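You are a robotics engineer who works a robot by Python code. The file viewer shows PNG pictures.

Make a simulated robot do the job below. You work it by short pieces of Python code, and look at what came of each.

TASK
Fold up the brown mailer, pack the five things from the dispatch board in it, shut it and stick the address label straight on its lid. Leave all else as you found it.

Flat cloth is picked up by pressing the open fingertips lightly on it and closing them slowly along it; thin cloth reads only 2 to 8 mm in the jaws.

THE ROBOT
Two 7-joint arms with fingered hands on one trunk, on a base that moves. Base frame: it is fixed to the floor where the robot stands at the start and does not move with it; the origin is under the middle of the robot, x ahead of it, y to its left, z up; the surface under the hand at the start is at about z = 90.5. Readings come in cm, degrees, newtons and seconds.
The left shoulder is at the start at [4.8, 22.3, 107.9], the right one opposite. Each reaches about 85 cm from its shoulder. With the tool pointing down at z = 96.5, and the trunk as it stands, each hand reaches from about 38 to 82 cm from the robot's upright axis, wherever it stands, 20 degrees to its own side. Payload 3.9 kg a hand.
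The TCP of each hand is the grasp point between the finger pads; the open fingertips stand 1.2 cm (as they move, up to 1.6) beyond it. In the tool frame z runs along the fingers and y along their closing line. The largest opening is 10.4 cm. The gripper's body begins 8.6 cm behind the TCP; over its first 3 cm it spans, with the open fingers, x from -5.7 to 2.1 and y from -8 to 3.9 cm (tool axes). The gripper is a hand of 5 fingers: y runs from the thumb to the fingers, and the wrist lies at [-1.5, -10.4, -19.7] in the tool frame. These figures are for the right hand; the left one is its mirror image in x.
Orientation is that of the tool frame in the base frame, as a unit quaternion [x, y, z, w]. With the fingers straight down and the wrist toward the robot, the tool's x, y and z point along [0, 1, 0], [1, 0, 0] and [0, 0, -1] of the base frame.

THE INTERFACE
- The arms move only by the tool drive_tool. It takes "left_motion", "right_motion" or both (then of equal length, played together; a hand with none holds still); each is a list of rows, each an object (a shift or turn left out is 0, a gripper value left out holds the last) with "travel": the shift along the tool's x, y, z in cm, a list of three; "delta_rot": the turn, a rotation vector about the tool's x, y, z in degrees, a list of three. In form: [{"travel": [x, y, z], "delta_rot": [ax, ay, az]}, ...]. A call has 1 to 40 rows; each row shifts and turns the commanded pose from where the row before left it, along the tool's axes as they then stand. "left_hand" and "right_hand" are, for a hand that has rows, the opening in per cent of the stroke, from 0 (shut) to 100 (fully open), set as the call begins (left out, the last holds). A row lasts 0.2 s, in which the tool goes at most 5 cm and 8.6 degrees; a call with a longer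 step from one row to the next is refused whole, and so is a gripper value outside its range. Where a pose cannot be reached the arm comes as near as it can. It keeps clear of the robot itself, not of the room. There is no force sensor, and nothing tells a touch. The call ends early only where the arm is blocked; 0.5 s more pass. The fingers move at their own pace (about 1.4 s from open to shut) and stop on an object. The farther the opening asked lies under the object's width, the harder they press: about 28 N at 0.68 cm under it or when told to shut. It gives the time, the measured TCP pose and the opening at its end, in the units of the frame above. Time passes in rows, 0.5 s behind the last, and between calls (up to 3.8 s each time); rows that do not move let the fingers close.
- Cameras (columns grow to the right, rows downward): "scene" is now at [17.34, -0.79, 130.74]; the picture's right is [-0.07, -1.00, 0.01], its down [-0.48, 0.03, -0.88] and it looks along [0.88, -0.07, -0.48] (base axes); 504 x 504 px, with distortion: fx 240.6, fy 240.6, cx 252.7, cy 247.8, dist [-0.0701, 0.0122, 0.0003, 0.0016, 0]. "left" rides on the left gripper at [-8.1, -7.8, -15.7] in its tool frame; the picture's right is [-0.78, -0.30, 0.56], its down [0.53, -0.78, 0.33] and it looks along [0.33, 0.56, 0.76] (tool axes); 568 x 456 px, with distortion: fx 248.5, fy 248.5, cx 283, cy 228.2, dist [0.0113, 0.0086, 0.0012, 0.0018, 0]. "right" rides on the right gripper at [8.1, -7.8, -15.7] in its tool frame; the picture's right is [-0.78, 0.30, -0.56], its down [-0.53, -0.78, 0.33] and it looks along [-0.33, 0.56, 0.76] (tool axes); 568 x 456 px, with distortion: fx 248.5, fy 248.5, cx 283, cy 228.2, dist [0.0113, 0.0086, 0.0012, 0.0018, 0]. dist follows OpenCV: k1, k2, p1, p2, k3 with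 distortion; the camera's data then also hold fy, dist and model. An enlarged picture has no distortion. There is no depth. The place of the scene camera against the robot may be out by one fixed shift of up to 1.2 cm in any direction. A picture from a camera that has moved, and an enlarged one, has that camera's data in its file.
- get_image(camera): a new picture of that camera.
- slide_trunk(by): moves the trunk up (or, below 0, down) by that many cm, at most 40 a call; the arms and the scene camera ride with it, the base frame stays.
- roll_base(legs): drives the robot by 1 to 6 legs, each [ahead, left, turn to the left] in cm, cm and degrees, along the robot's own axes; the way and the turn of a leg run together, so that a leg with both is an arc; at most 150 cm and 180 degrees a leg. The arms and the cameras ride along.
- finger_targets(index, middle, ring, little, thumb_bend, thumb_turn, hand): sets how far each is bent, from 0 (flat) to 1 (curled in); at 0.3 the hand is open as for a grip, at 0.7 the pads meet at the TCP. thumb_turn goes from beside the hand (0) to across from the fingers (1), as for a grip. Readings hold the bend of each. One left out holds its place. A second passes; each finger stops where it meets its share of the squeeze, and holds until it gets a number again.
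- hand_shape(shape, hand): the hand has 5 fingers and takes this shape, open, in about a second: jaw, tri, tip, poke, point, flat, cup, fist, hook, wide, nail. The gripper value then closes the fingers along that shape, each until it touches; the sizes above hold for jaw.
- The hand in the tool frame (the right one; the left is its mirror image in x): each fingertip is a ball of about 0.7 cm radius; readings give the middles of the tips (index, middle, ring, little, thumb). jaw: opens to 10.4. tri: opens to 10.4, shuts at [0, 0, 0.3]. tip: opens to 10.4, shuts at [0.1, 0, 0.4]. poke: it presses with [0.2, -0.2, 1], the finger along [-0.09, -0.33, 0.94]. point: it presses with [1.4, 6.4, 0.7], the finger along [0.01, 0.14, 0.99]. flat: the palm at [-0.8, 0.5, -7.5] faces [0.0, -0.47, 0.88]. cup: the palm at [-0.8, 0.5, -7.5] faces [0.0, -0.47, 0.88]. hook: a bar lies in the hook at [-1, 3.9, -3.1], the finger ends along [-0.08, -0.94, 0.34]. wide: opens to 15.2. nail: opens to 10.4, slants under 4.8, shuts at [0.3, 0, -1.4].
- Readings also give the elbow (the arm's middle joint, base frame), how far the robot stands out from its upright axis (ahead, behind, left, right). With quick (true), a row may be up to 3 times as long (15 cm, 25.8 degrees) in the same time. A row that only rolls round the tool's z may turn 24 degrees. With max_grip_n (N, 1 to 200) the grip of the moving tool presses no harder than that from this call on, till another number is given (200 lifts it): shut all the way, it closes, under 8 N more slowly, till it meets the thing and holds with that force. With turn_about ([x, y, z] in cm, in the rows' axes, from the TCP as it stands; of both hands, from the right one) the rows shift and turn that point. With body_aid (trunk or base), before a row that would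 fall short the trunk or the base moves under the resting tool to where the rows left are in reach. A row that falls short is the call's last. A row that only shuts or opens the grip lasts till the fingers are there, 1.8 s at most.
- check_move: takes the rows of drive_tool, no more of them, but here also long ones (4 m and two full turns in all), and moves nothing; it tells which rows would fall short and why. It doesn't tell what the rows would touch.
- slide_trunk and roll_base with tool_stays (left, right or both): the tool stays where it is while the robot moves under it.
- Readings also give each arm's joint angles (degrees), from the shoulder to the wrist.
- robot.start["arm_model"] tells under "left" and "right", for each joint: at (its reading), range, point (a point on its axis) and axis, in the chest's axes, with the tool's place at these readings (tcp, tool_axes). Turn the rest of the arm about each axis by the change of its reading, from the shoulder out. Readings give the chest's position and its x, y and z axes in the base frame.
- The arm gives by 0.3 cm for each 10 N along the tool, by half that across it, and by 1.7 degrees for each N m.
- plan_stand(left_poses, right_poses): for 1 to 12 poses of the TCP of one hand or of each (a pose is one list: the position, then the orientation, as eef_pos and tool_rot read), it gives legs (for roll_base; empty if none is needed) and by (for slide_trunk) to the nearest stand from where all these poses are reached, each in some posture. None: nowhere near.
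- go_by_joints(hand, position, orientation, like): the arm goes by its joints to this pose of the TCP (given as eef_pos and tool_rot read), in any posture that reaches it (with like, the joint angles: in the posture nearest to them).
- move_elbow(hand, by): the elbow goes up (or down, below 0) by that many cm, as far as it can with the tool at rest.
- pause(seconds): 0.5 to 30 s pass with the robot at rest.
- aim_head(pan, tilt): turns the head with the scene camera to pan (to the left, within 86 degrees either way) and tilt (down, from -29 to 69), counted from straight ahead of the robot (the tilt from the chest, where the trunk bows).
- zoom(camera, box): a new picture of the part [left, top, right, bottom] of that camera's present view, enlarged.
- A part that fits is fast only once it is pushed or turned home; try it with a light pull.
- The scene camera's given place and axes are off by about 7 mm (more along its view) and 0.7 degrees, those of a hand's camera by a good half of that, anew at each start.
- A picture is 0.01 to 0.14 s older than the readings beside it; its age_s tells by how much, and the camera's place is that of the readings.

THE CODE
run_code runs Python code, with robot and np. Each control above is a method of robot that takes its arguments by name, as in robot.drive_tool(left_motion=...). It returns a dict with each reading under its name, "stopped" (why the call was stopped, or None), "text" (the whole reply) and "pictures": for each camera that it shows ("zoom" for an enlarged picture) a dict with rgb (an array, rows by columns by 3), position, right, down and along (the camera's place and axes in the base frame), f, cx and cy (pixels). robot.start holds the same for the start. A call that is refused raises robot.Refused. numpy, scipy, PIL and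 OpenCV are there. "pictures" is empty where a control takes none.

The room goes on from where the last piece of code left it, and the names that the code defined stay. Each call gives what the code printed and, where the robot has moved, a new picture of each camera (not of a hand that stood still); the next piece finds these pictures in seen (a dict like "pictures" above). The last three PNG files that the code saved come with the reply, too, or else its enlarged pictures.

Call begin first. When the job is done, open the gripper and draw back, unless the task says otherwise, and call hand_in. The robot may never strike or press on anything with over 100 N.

Request:
begin()

```text
The code runs in /workdir/runs/start0.
clock: 0.0
left_eef_pos: [56.39, 27.61, 112.28]
left_tool_rot: [0.707, 0.707, 0.0, -0.001]
left_width: 10.38
left_shape: jaw
left_bend: [0.3, 0.3, 0.3, 0.3, 0.3, 0.97]
left_fingertips: [[-0.62, 5.78, 0.4], [1.03, 5.85, 0.45], [2.79, 5.97, -0.04], [4.23, 5.72, -1.9], [0.04, -5.99, 0.2]]
left_joint angles: [93.2, 35.4, -32.0, 88.2, 52.6, -114.6, 27.1]
left_elbow: [32.0, 40.34, 107.58]
right_eef_pos: [53.14, -23.46, 114.91]
right_tool_rot: [0.707, 0.707, -0.001, 0.001]
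right_width: 10.35
right_shape: jaw
right_bend: [0.3, 0.3, 0.3, 0.3, 0.3, 0.97]
right_fingertips: [[0.58, 5.85, 0.25], [-1.09, 5.91, 0.38], [-2.83, 5.86, -0.04], [-4.27, 5.71, -1.91], [-0.03, -5.92, 0.18]]
right_joint angles: [108.1, 41.4, -52.7, 92.9, -109.7, 109.0, -138.3]
right_elbow: [29.85, -42.81, 113.81]
trunk travel left (down, up): [-20.0, 19.1]
robot x, y, heading: [-0.21, 0.29, -0.1]
stands out: [64.0, 41.4, 48.3, 50.8]
chest position: [1.19, -0.01, 108.28]
chest axes: [[0.991, 0.0, -0.1335], [0.0, 1.0, 0.0], [0.1335, 0.0, 0.991]]
head pan, tilt: [-4.1, 20.9]
at 0 s; pictures: scene, right, left
```

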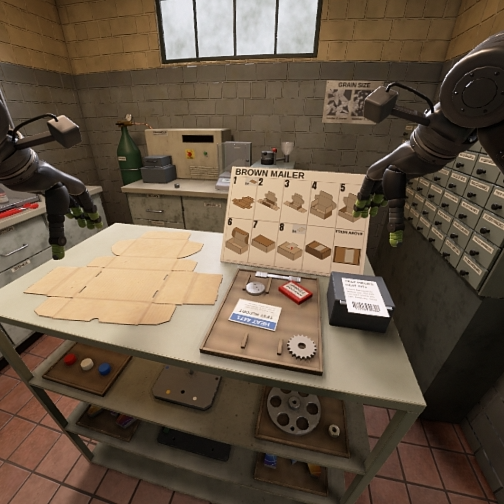

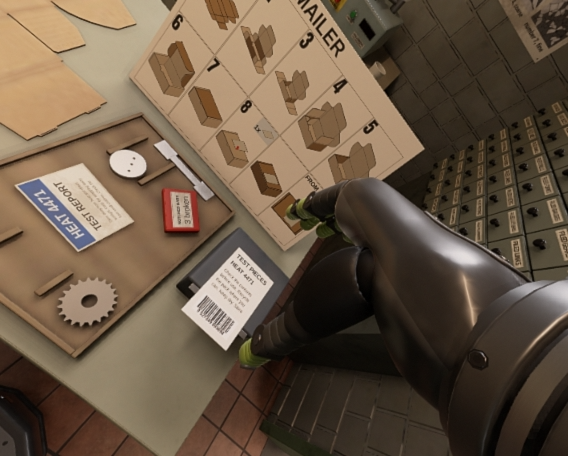

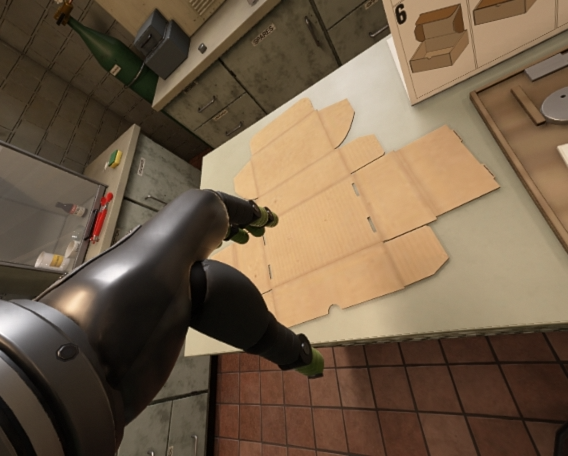

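```python
from PIL import Image
def sv(p,name):
    Image.fromarray(p['rgb']).save(name)
r=robot.zoom(camera='scene',box=[215,160,375,280]); sv(r['pictures']['zoom'],'a.png'); print(r['pictures']['zoom']['rgb'].shape, r['text'])
r=robot.zoom(camera='scene',box=[190,250,400,390]); sv(r['pictures']['zoom'],'b.png')
r=robot.zoom(camera='scene',box=[15,210,235,340]); sv(r['pictures']['zoom'],'c.png')
print(robot.start.keys())
print(robot.start['arm_model'])
```

```text
(504, 504, 3) 3.08 times; it has an f, cx and cy of its own
dict_keys(['stopped', 'text', 'clock', 'left_eef_pos', 'left_tool_rot', 'left_width', 'left_shape', 'left_bend', 'left_fingertips', 'left_joint angles', 'left_elbow', 'right_eef_pos', 'right_tool_rot', 'right_width', 'right_shape', 'right_bend', 'right_fingertips', 'right_joint angles', 'right_elbow', 'trunk travel left (down, up)', 'robot x, y, heading', 'stands out', 'chest position', 'chest axes', 'head pan, tilt', 'pictures', 'arm_model'])
{'left': {'at': [93.23, 35.36, -31.99, 88.24, 52.58, -114.64, 27.11], 'range': [[-66.0, 170.0], [-23.0, 147.0], [-147.0, 147.0], [2.0, 144.0], [-164.0, 164.0], [-115.0, 115.0], [-172.0, 172.0]], 'point': [[3.75, 15.35, 0.04], [3.75, 22.3, 0.04], [11.75, 27.99, 0.51], [30.93, 40.4, 3.34], [35.27, 37.57, 11.76], [41.05, 29.06, 29.56], [44.92, 29.06, 25.65]], 'axis': [[0.0, -1.0, 0.0], [-0.0587, 0.0, 0.9983], [-0.8141, -0.5787, -0.0479], [0.5211, -0.6917, -0.5001], [-0.2812, 0.4141, -0.8657], [-0.3234, -0.8902, -0.3208], [-0.704, -0.0001, 0.7102]], 'slides': [False, False, False, False, False, False, False], 'tcp': [54.05, 27.56, 11.42], 'tool_axes': [[-0.0003, 1.0, -0.0001], [0.9909, 0.0003, 0.1348], [0.1348, 0.0, -0.9909]]}, 'right': {'at': [108.14, 41.38, -52.66, 92.91, -109.67, 108.98, -138.27], 'range': [[-66.0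, 170.0], [-23.0, 147.0], [-147.0, 147.0], [2.0, 144.0], [-164.0, 164.0], [-115.0, 115.0], [-172.0, 172.0]], 'point': [[3.75, -15.36, 0.04], [3.75, -22.31, 0.04], [10.75, -28.8, 2.35], [27.71, -42.77, 9.23], [31.8, -37.94, 16.82], [37.4, -25.0, 31.78], [41.27, -25.0, 27.87]], 'axis': [[0.0, -1.0, 0.0], [0.3136, 0.0, -0.9496], [0.7125, -0.661, 0.2353], [-0.63, -0.4551, 0.6293], [0.2723, 0.6294, 0.7278], [-0.4728, 0.7463, -0.4685], [0.7038, 0.0, -0.7104]], 'slides': [False, False, False, False, False, False, False], 'tcp': [50.4, -23.5, 13.64], 'tool_axes': [[0.0, 1.0, 0.0001], [0.9909, 0.0, 0.1346], [0.1346, 0.0001, -0.9909]]}}
at 0 s; pictures: a.png, b.png, c.png
```

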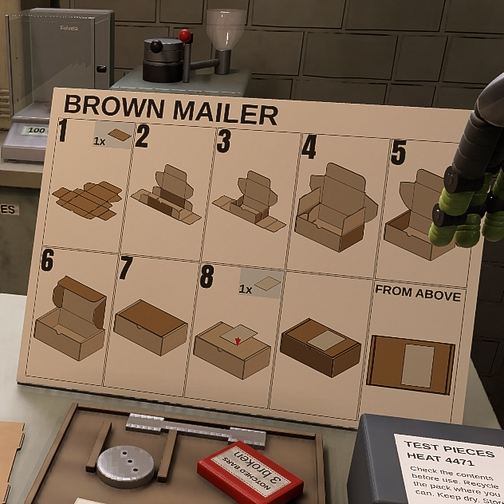

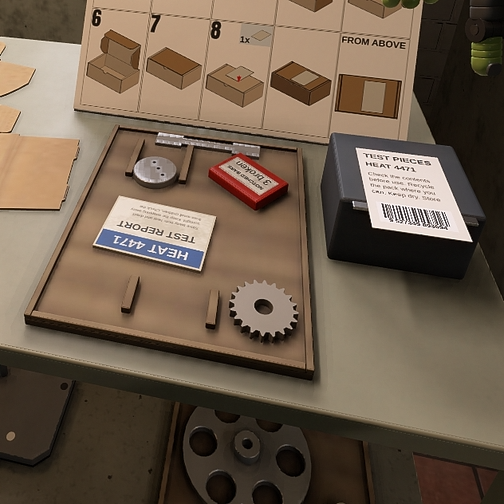

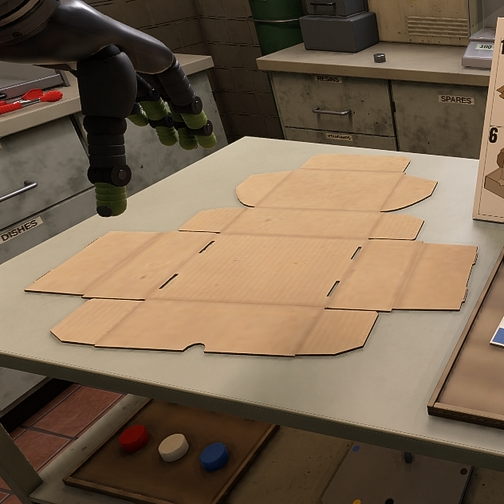

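```python
def zm(cam,box,name,scale=2):
    r=robot.zoom(camera=cam,box=box); p=r['pictures']['zoom']
    im=Image.fromarray(p['rgb'])
    if scale!=1: im=im.resize((int(im.width*scale),int(im.height*scale)),Image.LANCZOS)
    im.save(name); return p
zm('scene',[225,170,305,225],'a.png')
zm('scene',[295,170,375,225],'b.png')
zm('scene',[220,215,300,275],'c.png')
```

```text
at 0 s; pictures: a.png, b.png, c.png
```

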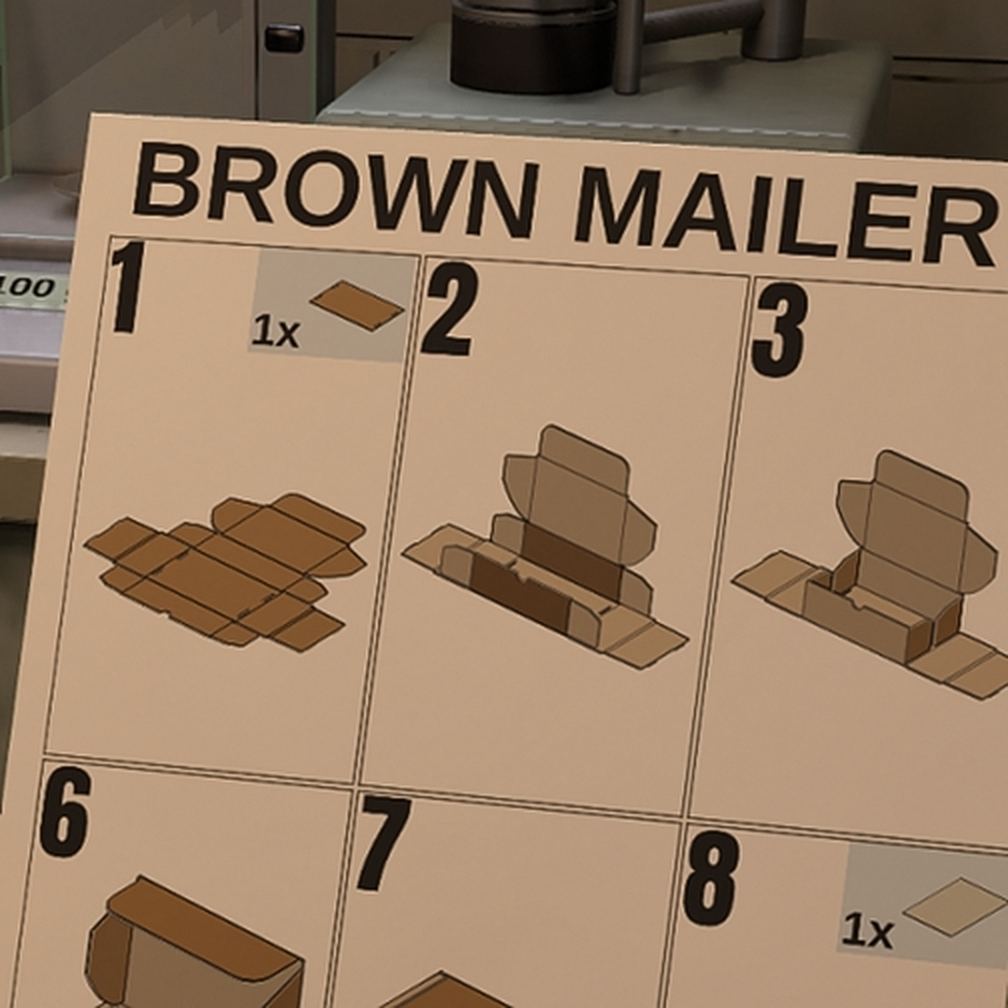

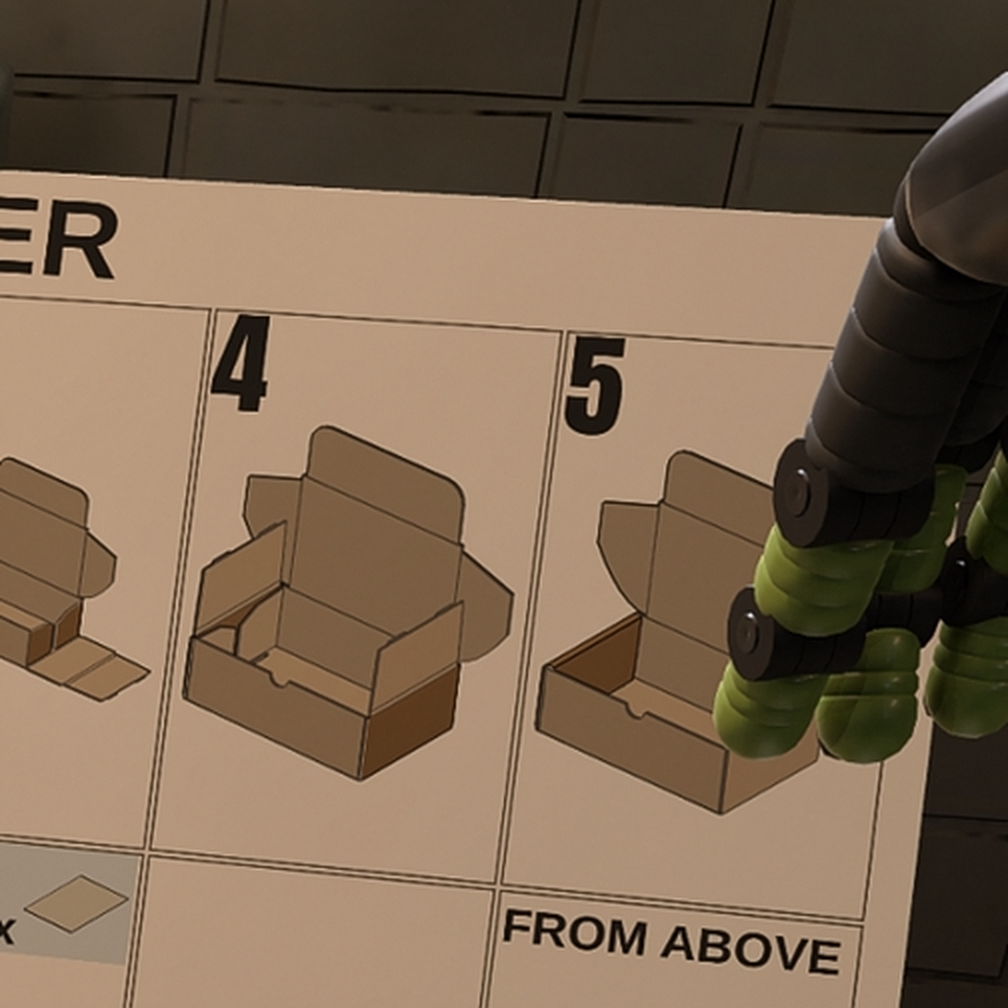

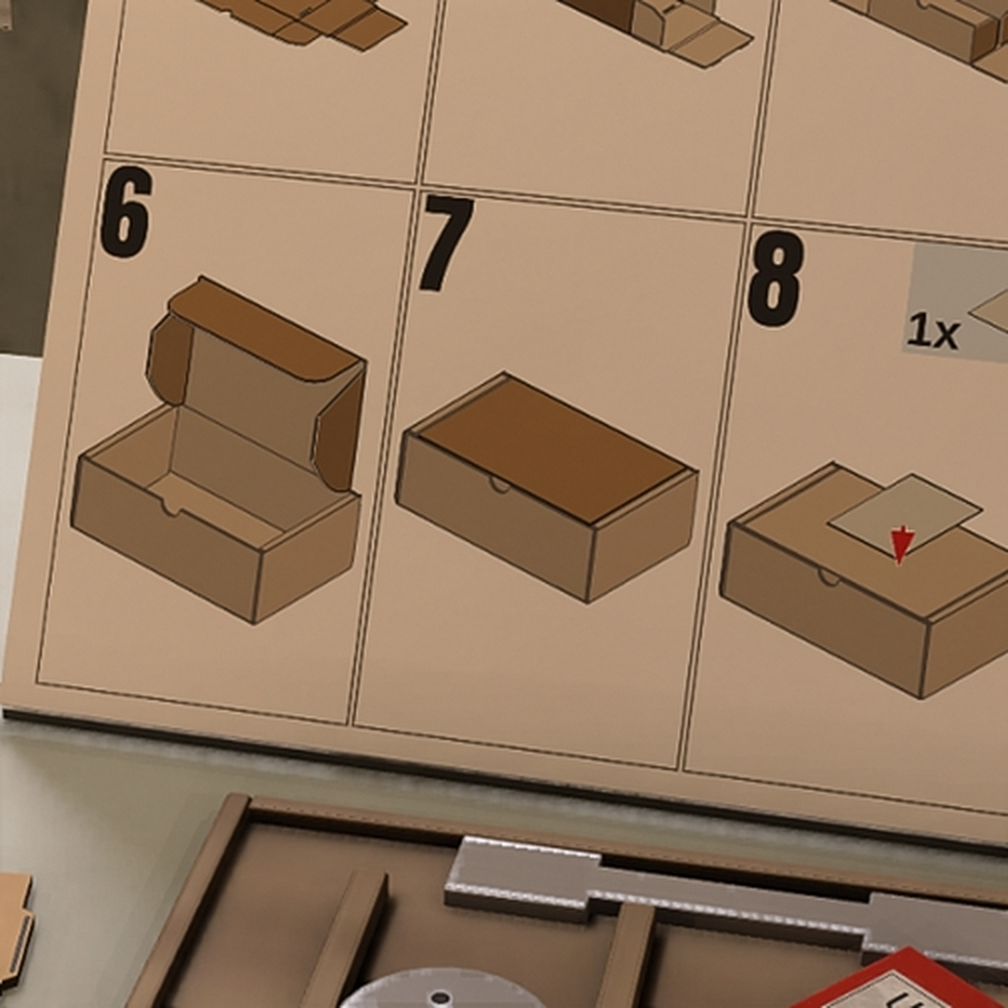

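```python
zm('right',[190,0,390,200],'a.png')
zm('right',[130,20,330,240],'b.png')
zm('left',[220,80,510,340],'c.png')
```

```text
at 0 s; pictures: a.png, b.png, c.png
```

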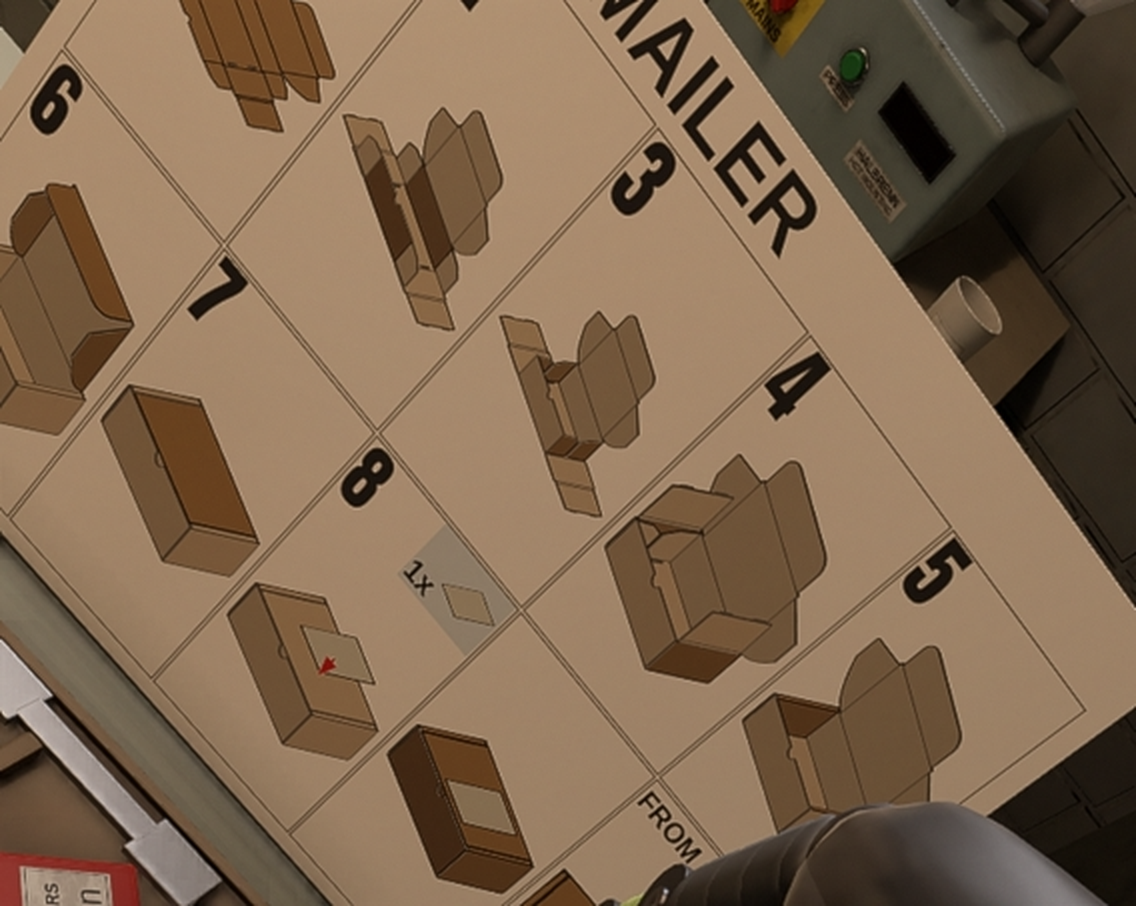

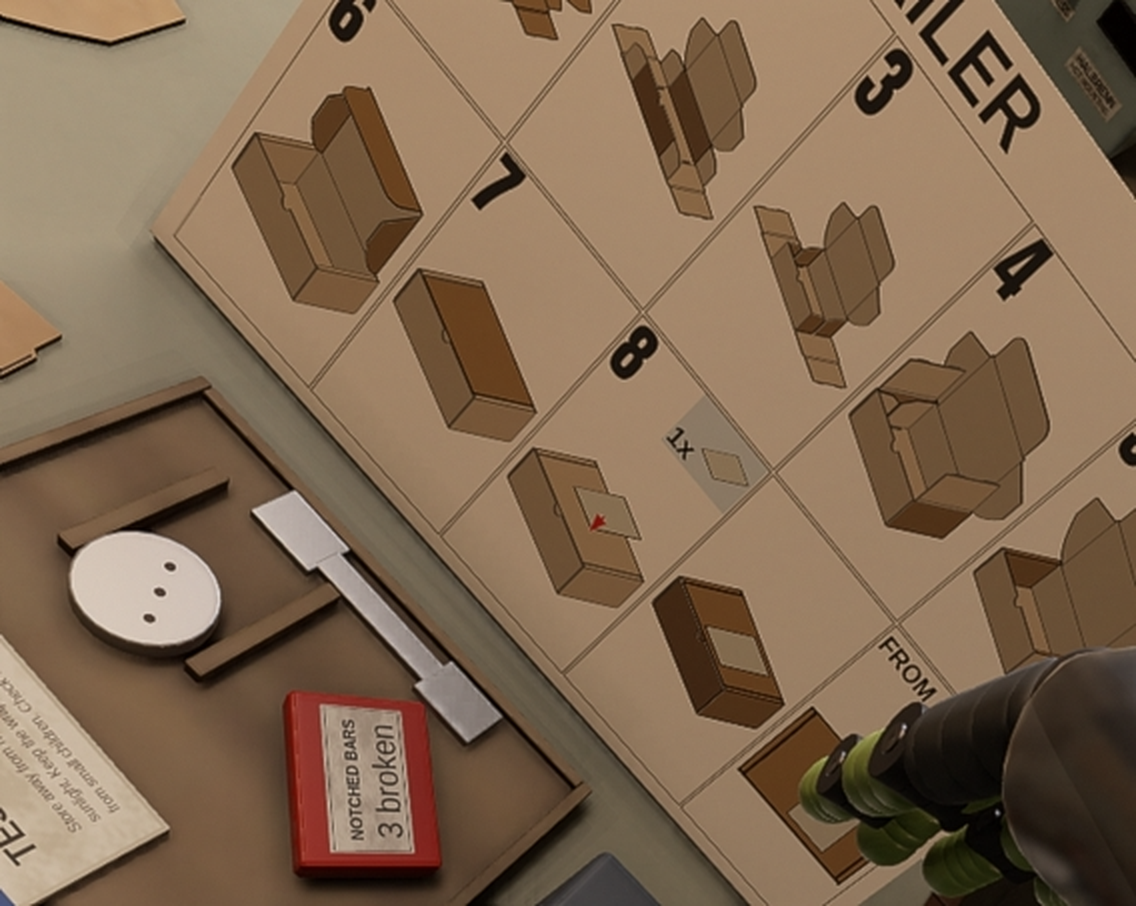

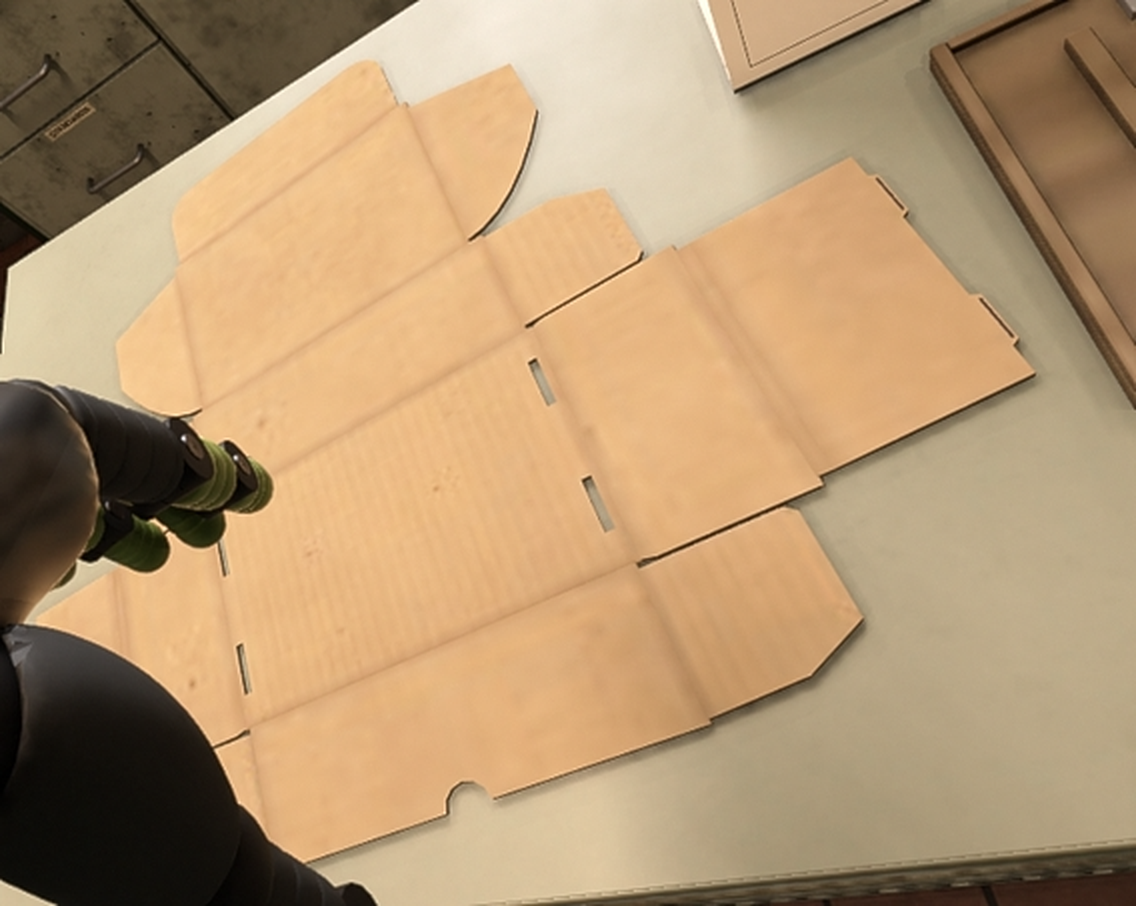

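```python
import cv2
from scipy.spatial.transform import Rotation as Rot
np.set_printoptions(precision=2,suppress=True,linewidth=160)
for k,v in robot.start['pictures'].items():
    print(k,{a:(b if a!='rgb' else b.shape) for a,b in v.items()})
def camK(p):
    K=np.array([[p['f'],0,p['cx']],[0,p.get('fy',p['f']),p['cy']],[0,0,1.]])
    d=np.array(p.get('dist',[0,0,0,0,0]) or [0,0,0,0,0],float)
    R=np.array([p['right'],p['down'],p['along']],float)
    return K,d,R,np.array(p['position'],float)
def proj(p,X):
    K,d,R,c=camK(p); X=np.asarray(X,float); sh=X.shape[:-1]
    Y=(X.reshape(-1,3)-c)@R.T
    z=np.where(Y[:,2]>1e-3,Y[:,2],np.nan)
    x=Y[:,0]/z;y=Y[:,1]/z;r2=x*x+y*y
    k=1+d[0]*r2+d[1]*r2**2+d[4]*r2**3
    xd=x*k+2*d[2]*x*y+d[3]*(r2+2*x*x); yd=y*k+d[2]*(r2+2*y*y)+2*d[3]*x*y
    return np.stack([K[0,0]*xd+K[0,2],K[1,1]*yd+K[1,2]],-1).reshape(*sh,2)
def ray(p,uv):
    K,d,R,c=camK(p)
    n=cv2.undistortPointsIter(np.array(uv,float).reshape(-1,1,2),K,d,None,None,(cv2.TERM_CRITERIA_COUNT,50,0)).reshape(-1,2)
    v=np.c_[n,np.ones(len(n))]@R
    v/=np.linalg.norm(v,axis=1)[:,None]
    return c,v
def onz(p,uv,z):
    c,v=ray(p,uv); t=(z-c[2])/v[:,2]
    return (c+v*t[:,None]).squeeze()
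def tri(*obs):
    A=np.zeros((3,3));b=np.zeros(3);L=[]
    for p,uv in obs:
        c,v=ray(p,uv);v=v[0];M=np.eye(3)-np.outer(v,v);A+=M;b+=M@c;L.append((M,c))
    X=np.linalg.solve(A,b)
    return X,[round(float(np.linalg.norm(M@(X-c))),2) for M,c in L]
def ortho(p,xr,yr,z,s=12,name=None,grid=5):
    xs=np.arange(xr[1],xr[0],-1/s); ys=np.arange(yr[1],yr[0],-1/s)
    X,Y=np.meshgrid(xs,ys,indexing='ij')
    uv=np.nan_to_num(proj(p,np.stack([X,Y,np.full_like(X,z)],-1)),nan=-1).astype(np.float32)
    im=cv2.remap(np.ascontiguousarray(p['rgb']),uv[...,0],uv[...,1],cv2.INTER_CUBIC)
    if grid:
        ov=im.copy()
        for x in range(int(np.ceil(xr[0]/grid))*grid,int(xr[1])+1,grid):
            r=int(round((xr[1]-x)*s)); cv2.line(ov,(0,r),(im.shape[1],r),(0,255,255),1); cv2.putText(im,str(x),(2,r-2),0,0.45,(255,255,0),1);cv2.putText(ov,str(x),(2,r-2),0,0.45,(255,255,0),1)
        for y in range(int(np.ceil(yr[0]/grid))*grid,int(yr[1])+1,grid):
            c=int(round((yr[1]-y)*s)); cv2.line(ov,(c,0),(c,im.shape[0]),(0,255,255),1); cv2.putText(im,str(y),(c+2,12),0,0.45,(255,255,0),1);cv2.putText(ov,str(y),(c+2,12),0,0.45,(255,255,0),1)
        im=cv2.addWeighted(im,0.7,ov,0.3,0)
    if name: Image.fromarray(im).save(name)
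    return im
P0=robot.start['pictures']
ortho(P0['scene'],(30,115),(-50,70),90.5,9,'a.png')
ortho(P0['left'],(30,115),(-50,70),90.5,9,'b.png')
ortho(P0['right'],(30,115),(-50,70),90.5,9,'c.png');
```

```text
scene {'position': array([ 17.34,  -0.79, 130.74]), 'right': array([-0.07, -1.  ,  0.01]), 'down': array([-0.48,  0.03, -0.88]), 'along': array([ 0.88, -0.07, -0.48]), 'f': 240.6, 'cx': 252.7, 'cy': 247.8, 'fy': 240.6, 'dist': array([-0.07,  0.01,  0.  ,  0.  ,  0.  ]), 'model': 'radial', 'age_s': 0.015, 'rgb': (504, 504, 3)}
right {'position': array([ 45.37, -15.43, 130.65]), 'right': array([ 0.3 , -0.78,  0.56]), 'down': array([-0.78, -0.53, -0.33]), 'along': array([ 0.56, -0.33, -0.76]), 'f': 248.5, 'cx': 283.0, 'cy': 228.2, 'fy': 248.5, 'dist': array([0.01, 0.01, 0.  , 0.  , 0.  ]), 'model': 'radial', 'age_s': 0.044, 'rgb': (456, 568, 3)}
left {'position': array([ 48.66,  19.5 , 127.99]), 'right': array([-0.3 , -0.78, -0.56]), 'down': array([-0.78,  0.53, -0.33]), 'along': array([ 0.55,  0.33, -0.76]), 'f': 248.5, 'cx': 283.0, 'cy': 228.2, 'fy': 248.5, 'dist': array([0.01, 0.01, 0.  , 0.  , 0.  ]), 'model': 'radial', 'age_s': 0.021, 'rgb': (456, 568, 3)}
Traceback (most recent call last):
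  File "code4", line 50, in <module>
    ortho(P0['scene'],(30,115),(-50,70),90.5,9,'a.png')
    ~~~~~^^^^^^^^^^^^^^^^^^^^^^^^^^^^^^^^^^^^^^^^^^^^^^
  File "code4", line 38, in ortho
    uv=np.nan_to_num(proj(p,np.stack([X,Y,np.full_like(X,z)],-1)),nan=-1).astype(np.float32)
                     ~~~~^^^^^^^^^^^^^^^^^^^^^^^^^^^^^^^^^^^^^^^^
  File "code4", line 13, in proj
    K,d,R,c=camK(p); X=np.asarray(X,float); sh=X.shape[:-1]
            ~~~~^^^
  File "code4", line 9, in camK
    d=np.array(p.get('dist',[0,0,0,0,0]) or [0,0,0,0,0],float)
               ^^^^^^^^^^^^^^^^^^^^^^^^^^^^^^^^^^^^^^^^
ValueError: The truth value of an array with more than one element is ambiguous. Use a.any() or a.all()
at 0 s; pictures: none, as the robot has not moved
```

```python
def camK(p):
    K=np.array([[p['f'],0,p['cx']],[0,p.get('fy',p['f']),p['cy']],[0,0,1.]])
    d=p.get('dist',None); d=np.zeros(5) if d is None else np.array(d,float)
    R=np.array([p['right'],p['down'],p['along']],float)
    return K,d,R,np.array(p['position'],float)
ortho(P0['scene'],(30,115),(-50,70),90.5,9,'a.png')
ortho(P0['left'],(30,115),(-50,70),90.5,9,'b.png')
ortho(P0['right'],(30,115),(-50,70),90.5,9,'c.png');
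```

```text
at 0 s; pictures: a.png, b.png, c.png
```

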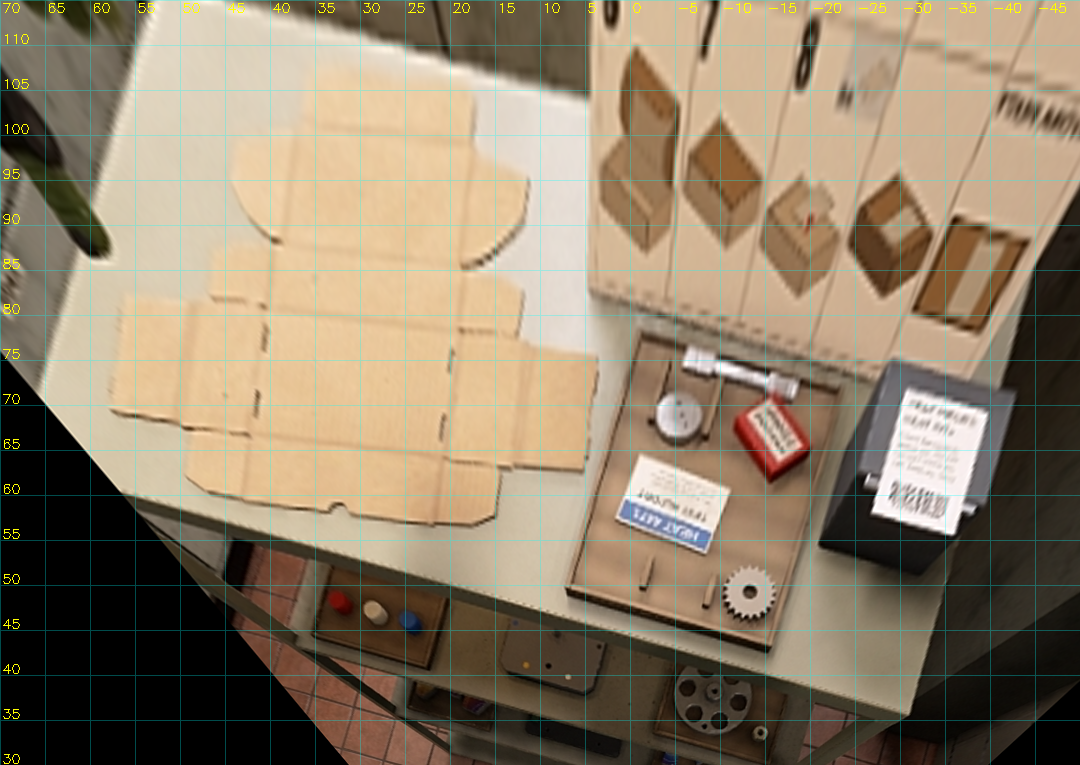

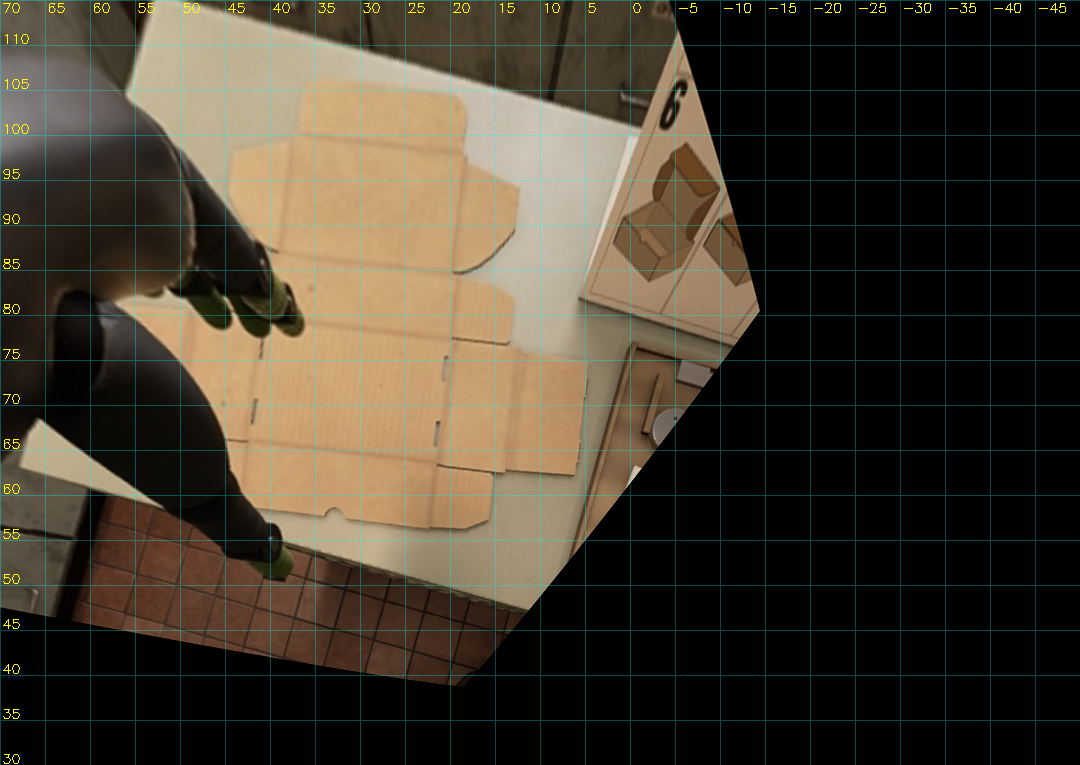

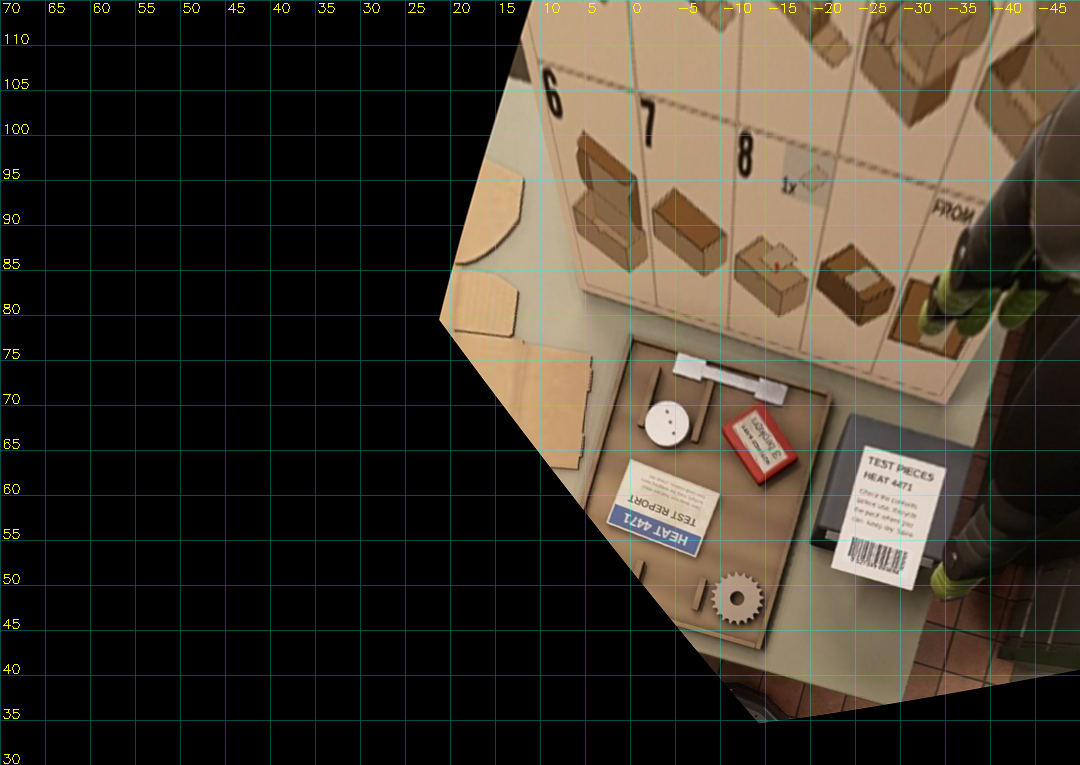

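```python
r=robot.aim_head(pan=0,tilt=69); sv(r['pictures']['scene'],'a.png'); pa=r['pictures']['scene']
print(r['text'])
r=robot.aim_head(pan=60,tilt=55); sv(r['pictures']['scene'],'b.png'); pb=r['pictures']['scene']
r=robot.aim_head(pan=25,tilt=28)
```

```text
Traceback (most recent call last):
  File "code6", line 2, in <module>
    r=robot.aim_head(pan=0,tilt=69); sv(r['pictures']['scene'],'a.png'); pa=r['pictures']['scene']
                                        ~~~~~~~~~~~~~^^^^^^^^^
KeyError: 'scene'
at 2 s; pictures: scene
```

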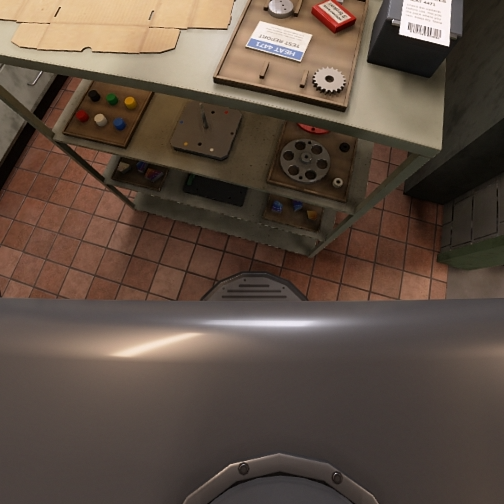

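```python
def pic(cam): return robot.get_image(camera=cam)['pictures'][cam]
pa=pic('scene')
print(onz(pa,[[255,272],[311,256],[133,208]],0), onz(pa,[[255,272]],20))
r=robot.aim_head(pan=70,tilt=55); pb=pic('scene'); sv(pb,'a.png')
r=robot.aim_head(pan=25,tilt=28); print(r['text'])
```

```text
[[ 28.32  -1.24   0.  ]
 [ 36.7  -30.73  -0.  ]
 [ 64.31  67.31  -0.  ]] [25.6  -1.04 20.  ]
clock: 4.9
left_eef_pos: [56.41, 27.62, 112.27]
left_tool_rot: [0.707, 0.707, 0.0, -0.001]
left_width: 10.38
left_shape: jaw
left_bend: [0.3, 0.3, 0.3, 0.3, 0.3, 0.97]
left_fingertips: [[-0.62, 5.78, 0.4], [1.03, 5.85, 0.45], [2.79, 5.97, -0.04], [4.23, 5.72, -1.9], [0.04, -5.99, 0.2]]
left_joint angles: [93.2, 35.3, -32.0, 88.1, 52.6, -114.6, 27.1]
left_elbow: [32.0, 40.34, 107.58]
right_eef_pos: [53.16, -23.45, 114.9]
right_tool_rot: [0.707, 0.707, -0.001, 0.001]
right_width: 10.35
right_shape: jaw
right_bend: [0.3, 0.3, 0.3, 0.3, 0.3, 0.97]
right_fingertips: [[0.58, 5.85, 0.25], [-1.09, 5.91, 0.38], [-2.83, 5.86, -0.04], [-4.27, 5.71, -1.91], [-0.03, -5.92, 0.18]]
right_joint angles: [108.2, 41.3, -52.7, 92.8, -109.7, 109.0, -138.3]
right_elbow: [29.5, -42.91, 113.79]
trunk travel left (down, up): [-20.0, 19.1]
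robot x, y, heading: [-0.21, 0.29, -0.1]
stands out: [64.0, 41.4, 48.3, 50.8]
chest position: [1.19, 0.0, 108.28]
chest axes: [[0.991, 0.0, -0.1335], [0.0, 1.0, -0.0001], [0.1335, 0.0001, 0.991]]
head pan, tilt: [25.1, 28.0]
at 5 s; pictures: scene, a.png
```

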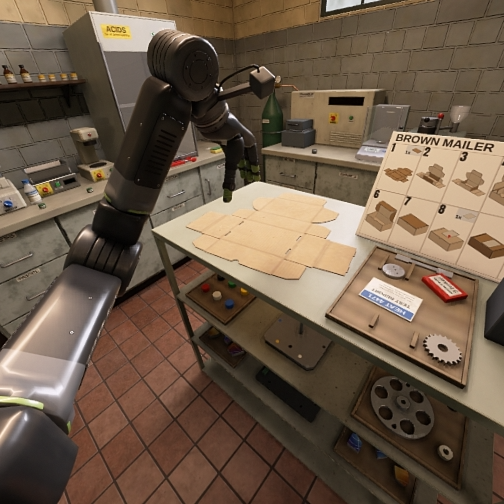

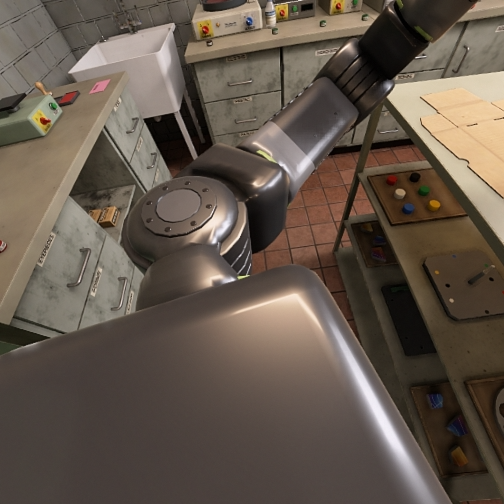

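```python
robot.aim_head(pan=86,tilt=35); pc=pic('scene'); sv(pc,'a.png')
ortho(pc,(-100,120),(-20,220),90.5,4,'b.png',grid=20)
ortho(pc,(-100,120),(-20,220),0,4,'c.png',grid=20)
r=robot.aim_head(pan=25,tilt=28)
```

```text
at 8 s; pictures: scene, a.png, b.png, c.png
```

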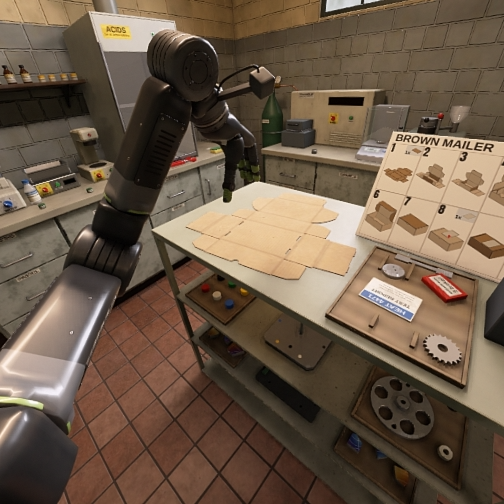

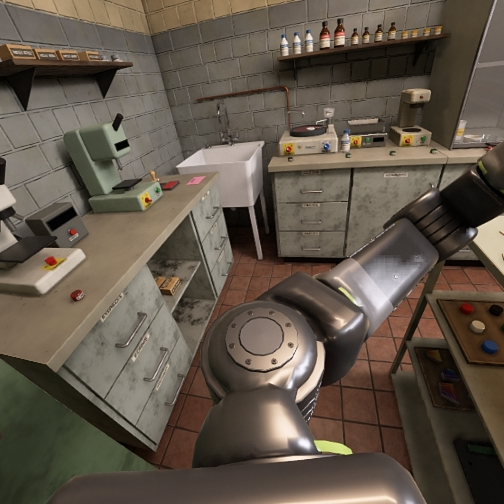

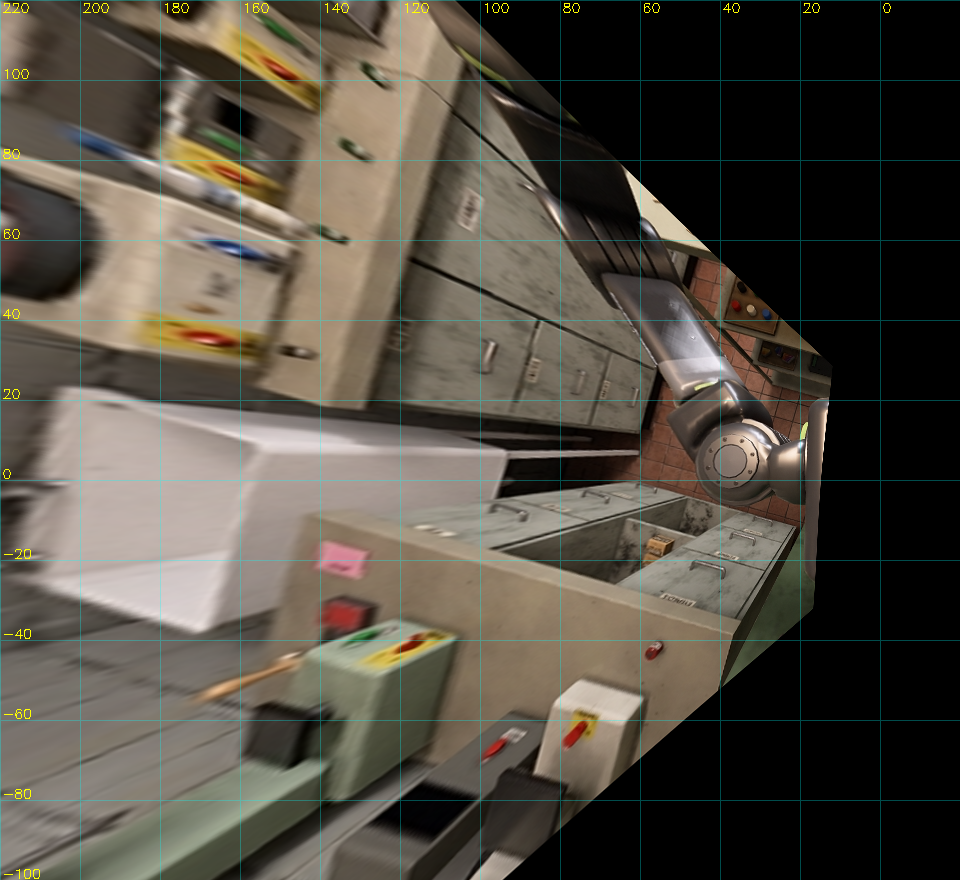

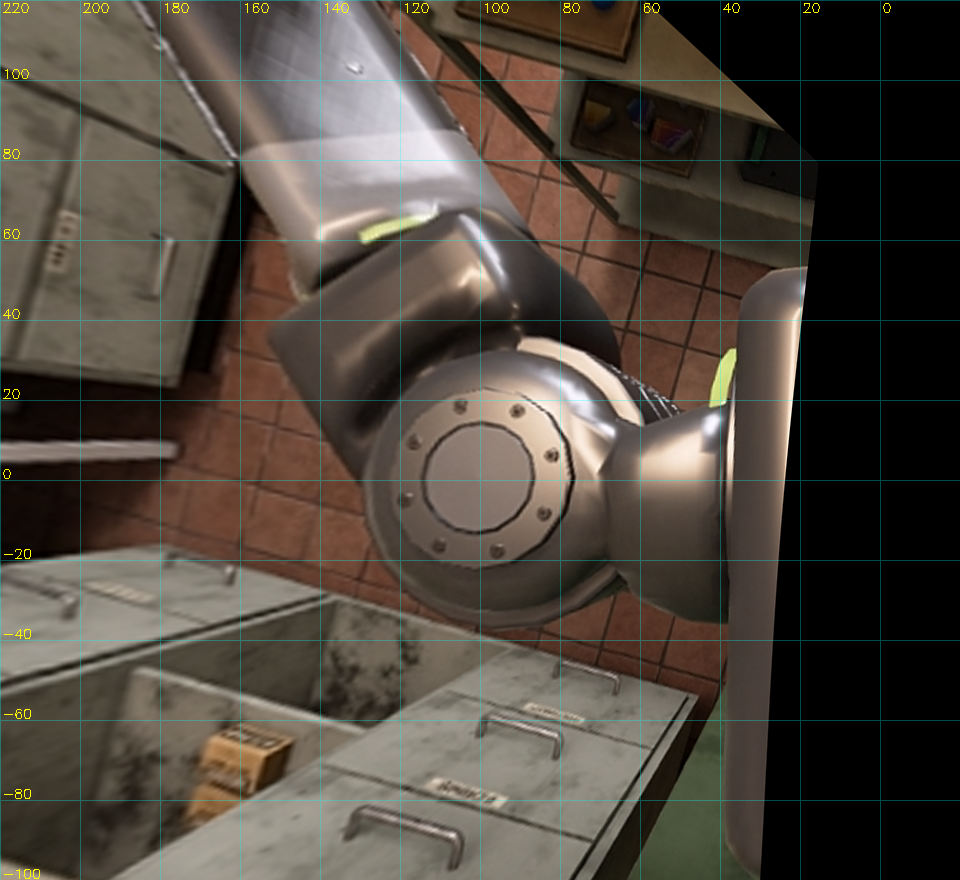

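```python
r=robot.roll_base(legs=[[7,25,0],[0,0,-15.4],[2.2,22.8,0]]); print(r['text'])
r=robot.aim_head(pan=0,tilt=30)
```

```text
clock: 12.9
left_eef_pos: [77.04, 57.33, 112.23]
left_tool_rot: [0.796, 0.606, -0.001, 0.0]
left_width: 10.38
left_shape: jaw
left_bend: [0.3, 0.3, 0.3, 0.3, 0.3, 0.97]
left_fingertips: [[-0.62, 5.78, 0.4], [1.03, 5.85, 0.45], [2.79, 5.97, -0.04], [4.23, 5.72, -1.9], [0.04, -5.99, 0.2]]
left_joint angles: [93.2, 35.4, -32.0, 88.1, 52.6, -114.6, 27.0]
left_elbow: [57.07, 75.87, 107.56]
right_eef_pos: [60.38, 9.09, 114.98]
right_tool_rot: [0.796, 0.606, -0.001, 0.0]
right_width: 10.35
right_shape: jaw
right_bend: [0.3, 0.3, 0.3, 0.3, 0.3, 0.97]
right_fingertips: [[0.58, 5.85, 0.25], [-1.09, 5.91, 0.38], [-2.83, 5.86, -0.04], [-4.27, 5.71, -1.91], [-0.03, -5.92, 0.18]]
right_joint angles: [108.2, 41.3, -52.7, 92.8, -109.7, 109.0, -138.3]
right_elbow: [32.47, -3.54, 113.48]
trunk travel left (down, up): [-20.0, 19.1]
robot x, y, heading: [15.48, 45.78, -15.4]
stands out: [64.1, 41.4, 48.4, 50.7]
chest position: [16.42, 45.4, 108.45]
chest axes: [[0.9555, -0.2629, -0.1336], [0.2652, 0.9642, -0.0009], [0.1291, -0.0345, 0.991]]
head pan, tilt: [25.0, 28.0]
at 14 s; pictures: scene, right, left
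```

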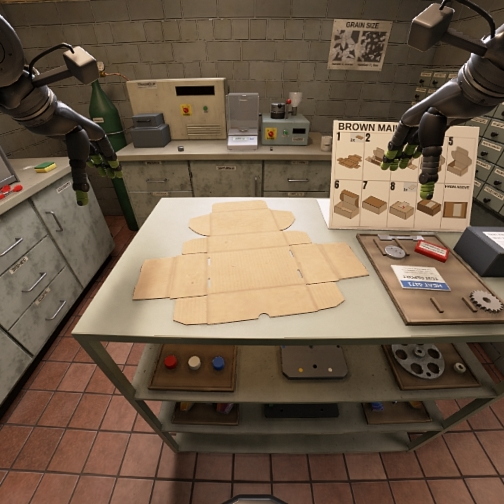

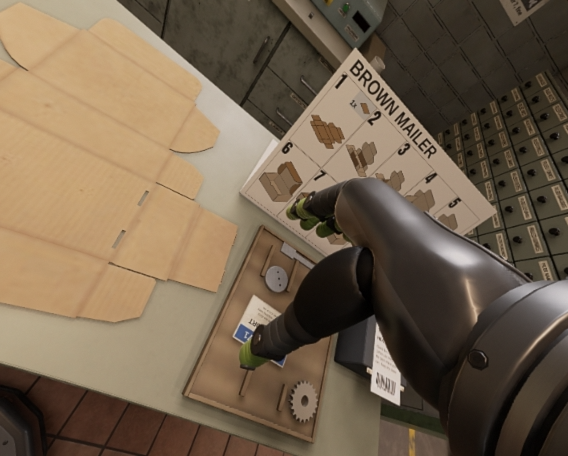

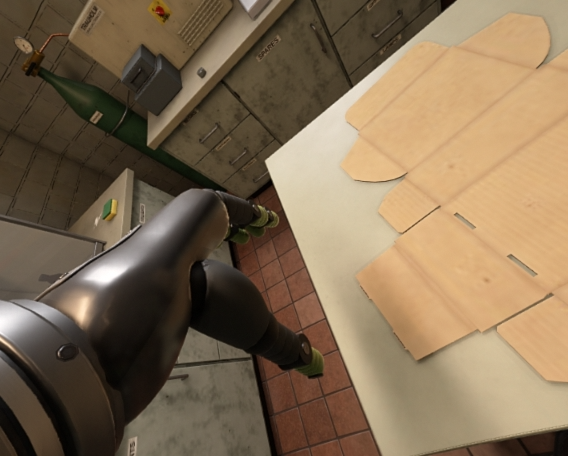

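```python
TH=np.radians(-15.4); RT=Rot.from_euler('z',TH).as_matrix(); OT=np.array([15.48,45.78,90.5])
def toT(p): return (np.asarray(p,float)-OT)@RT
def toW(p): return np.asarray(p,float)@RT.T+OT
def picT(p):
    q=dict(p); q['position']=toT(p['position'])
    for k in ('right','down','along'): q[k]=np.asarray(p[k])@RT
    return q
def pic(cam): return picT(robot.get_image(camera=cam)['pictures'][cam])
def zm(cam,box,name=None,scale=1.5):
    p=picT(robot.zoom(camera=cam,box=[int(b) for b in box])['pictures']['zoom'])
    if name:
        im=Image.fromarray(p['rgb'])
        if scale!=1: im=im.resize((int(im.width*scale),int(im.height*scale)),Image.LANCZOS)
        im.save(name)
    return p
S={}
def upd(r):
    for k,v in r.items():
        if k not in('pictures','text'): S[k]=v
    if r.get('stopped'): print('STOPPED:',r['stopped'])
    return r
upd(r)
def pose(h):
    return toT(S[h+'_eef_pos']), RT.T@Rot.from_quat(S[h+'_tool_rot']).as_matrix()
def tips(h):
    p,R=pose(h); return p+np.array(S[h+'_fingertips'])@R.T
print(pose('left'),pose('right'))
ps=zm('scene',[120,140,380,400])
pl=pic('left');pr=pic('right')
ortho(ps,(35,100),(-35,35),0.2,14,'a.png')
ortho(pl,(35,100),(-35,35),0.2,14,'b.png')
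ortho(pr,(35,100),(-35,35),0.2,14,'c.png');
```

```text
(array([56.14, 27.38, 21.62]), array([[ 0.,  1., -0.],
       [ 1., -0.,  0.],
       [ 0., -0., -1.]])) (array([ 52.96, -23.59,  24.39]), array([[ 0.,  1., -0.],
       [ 1., -0., -0.],
       [-0., -0., -1.]]))
at 14 s; pictures: a.png, b.png, c.png
```

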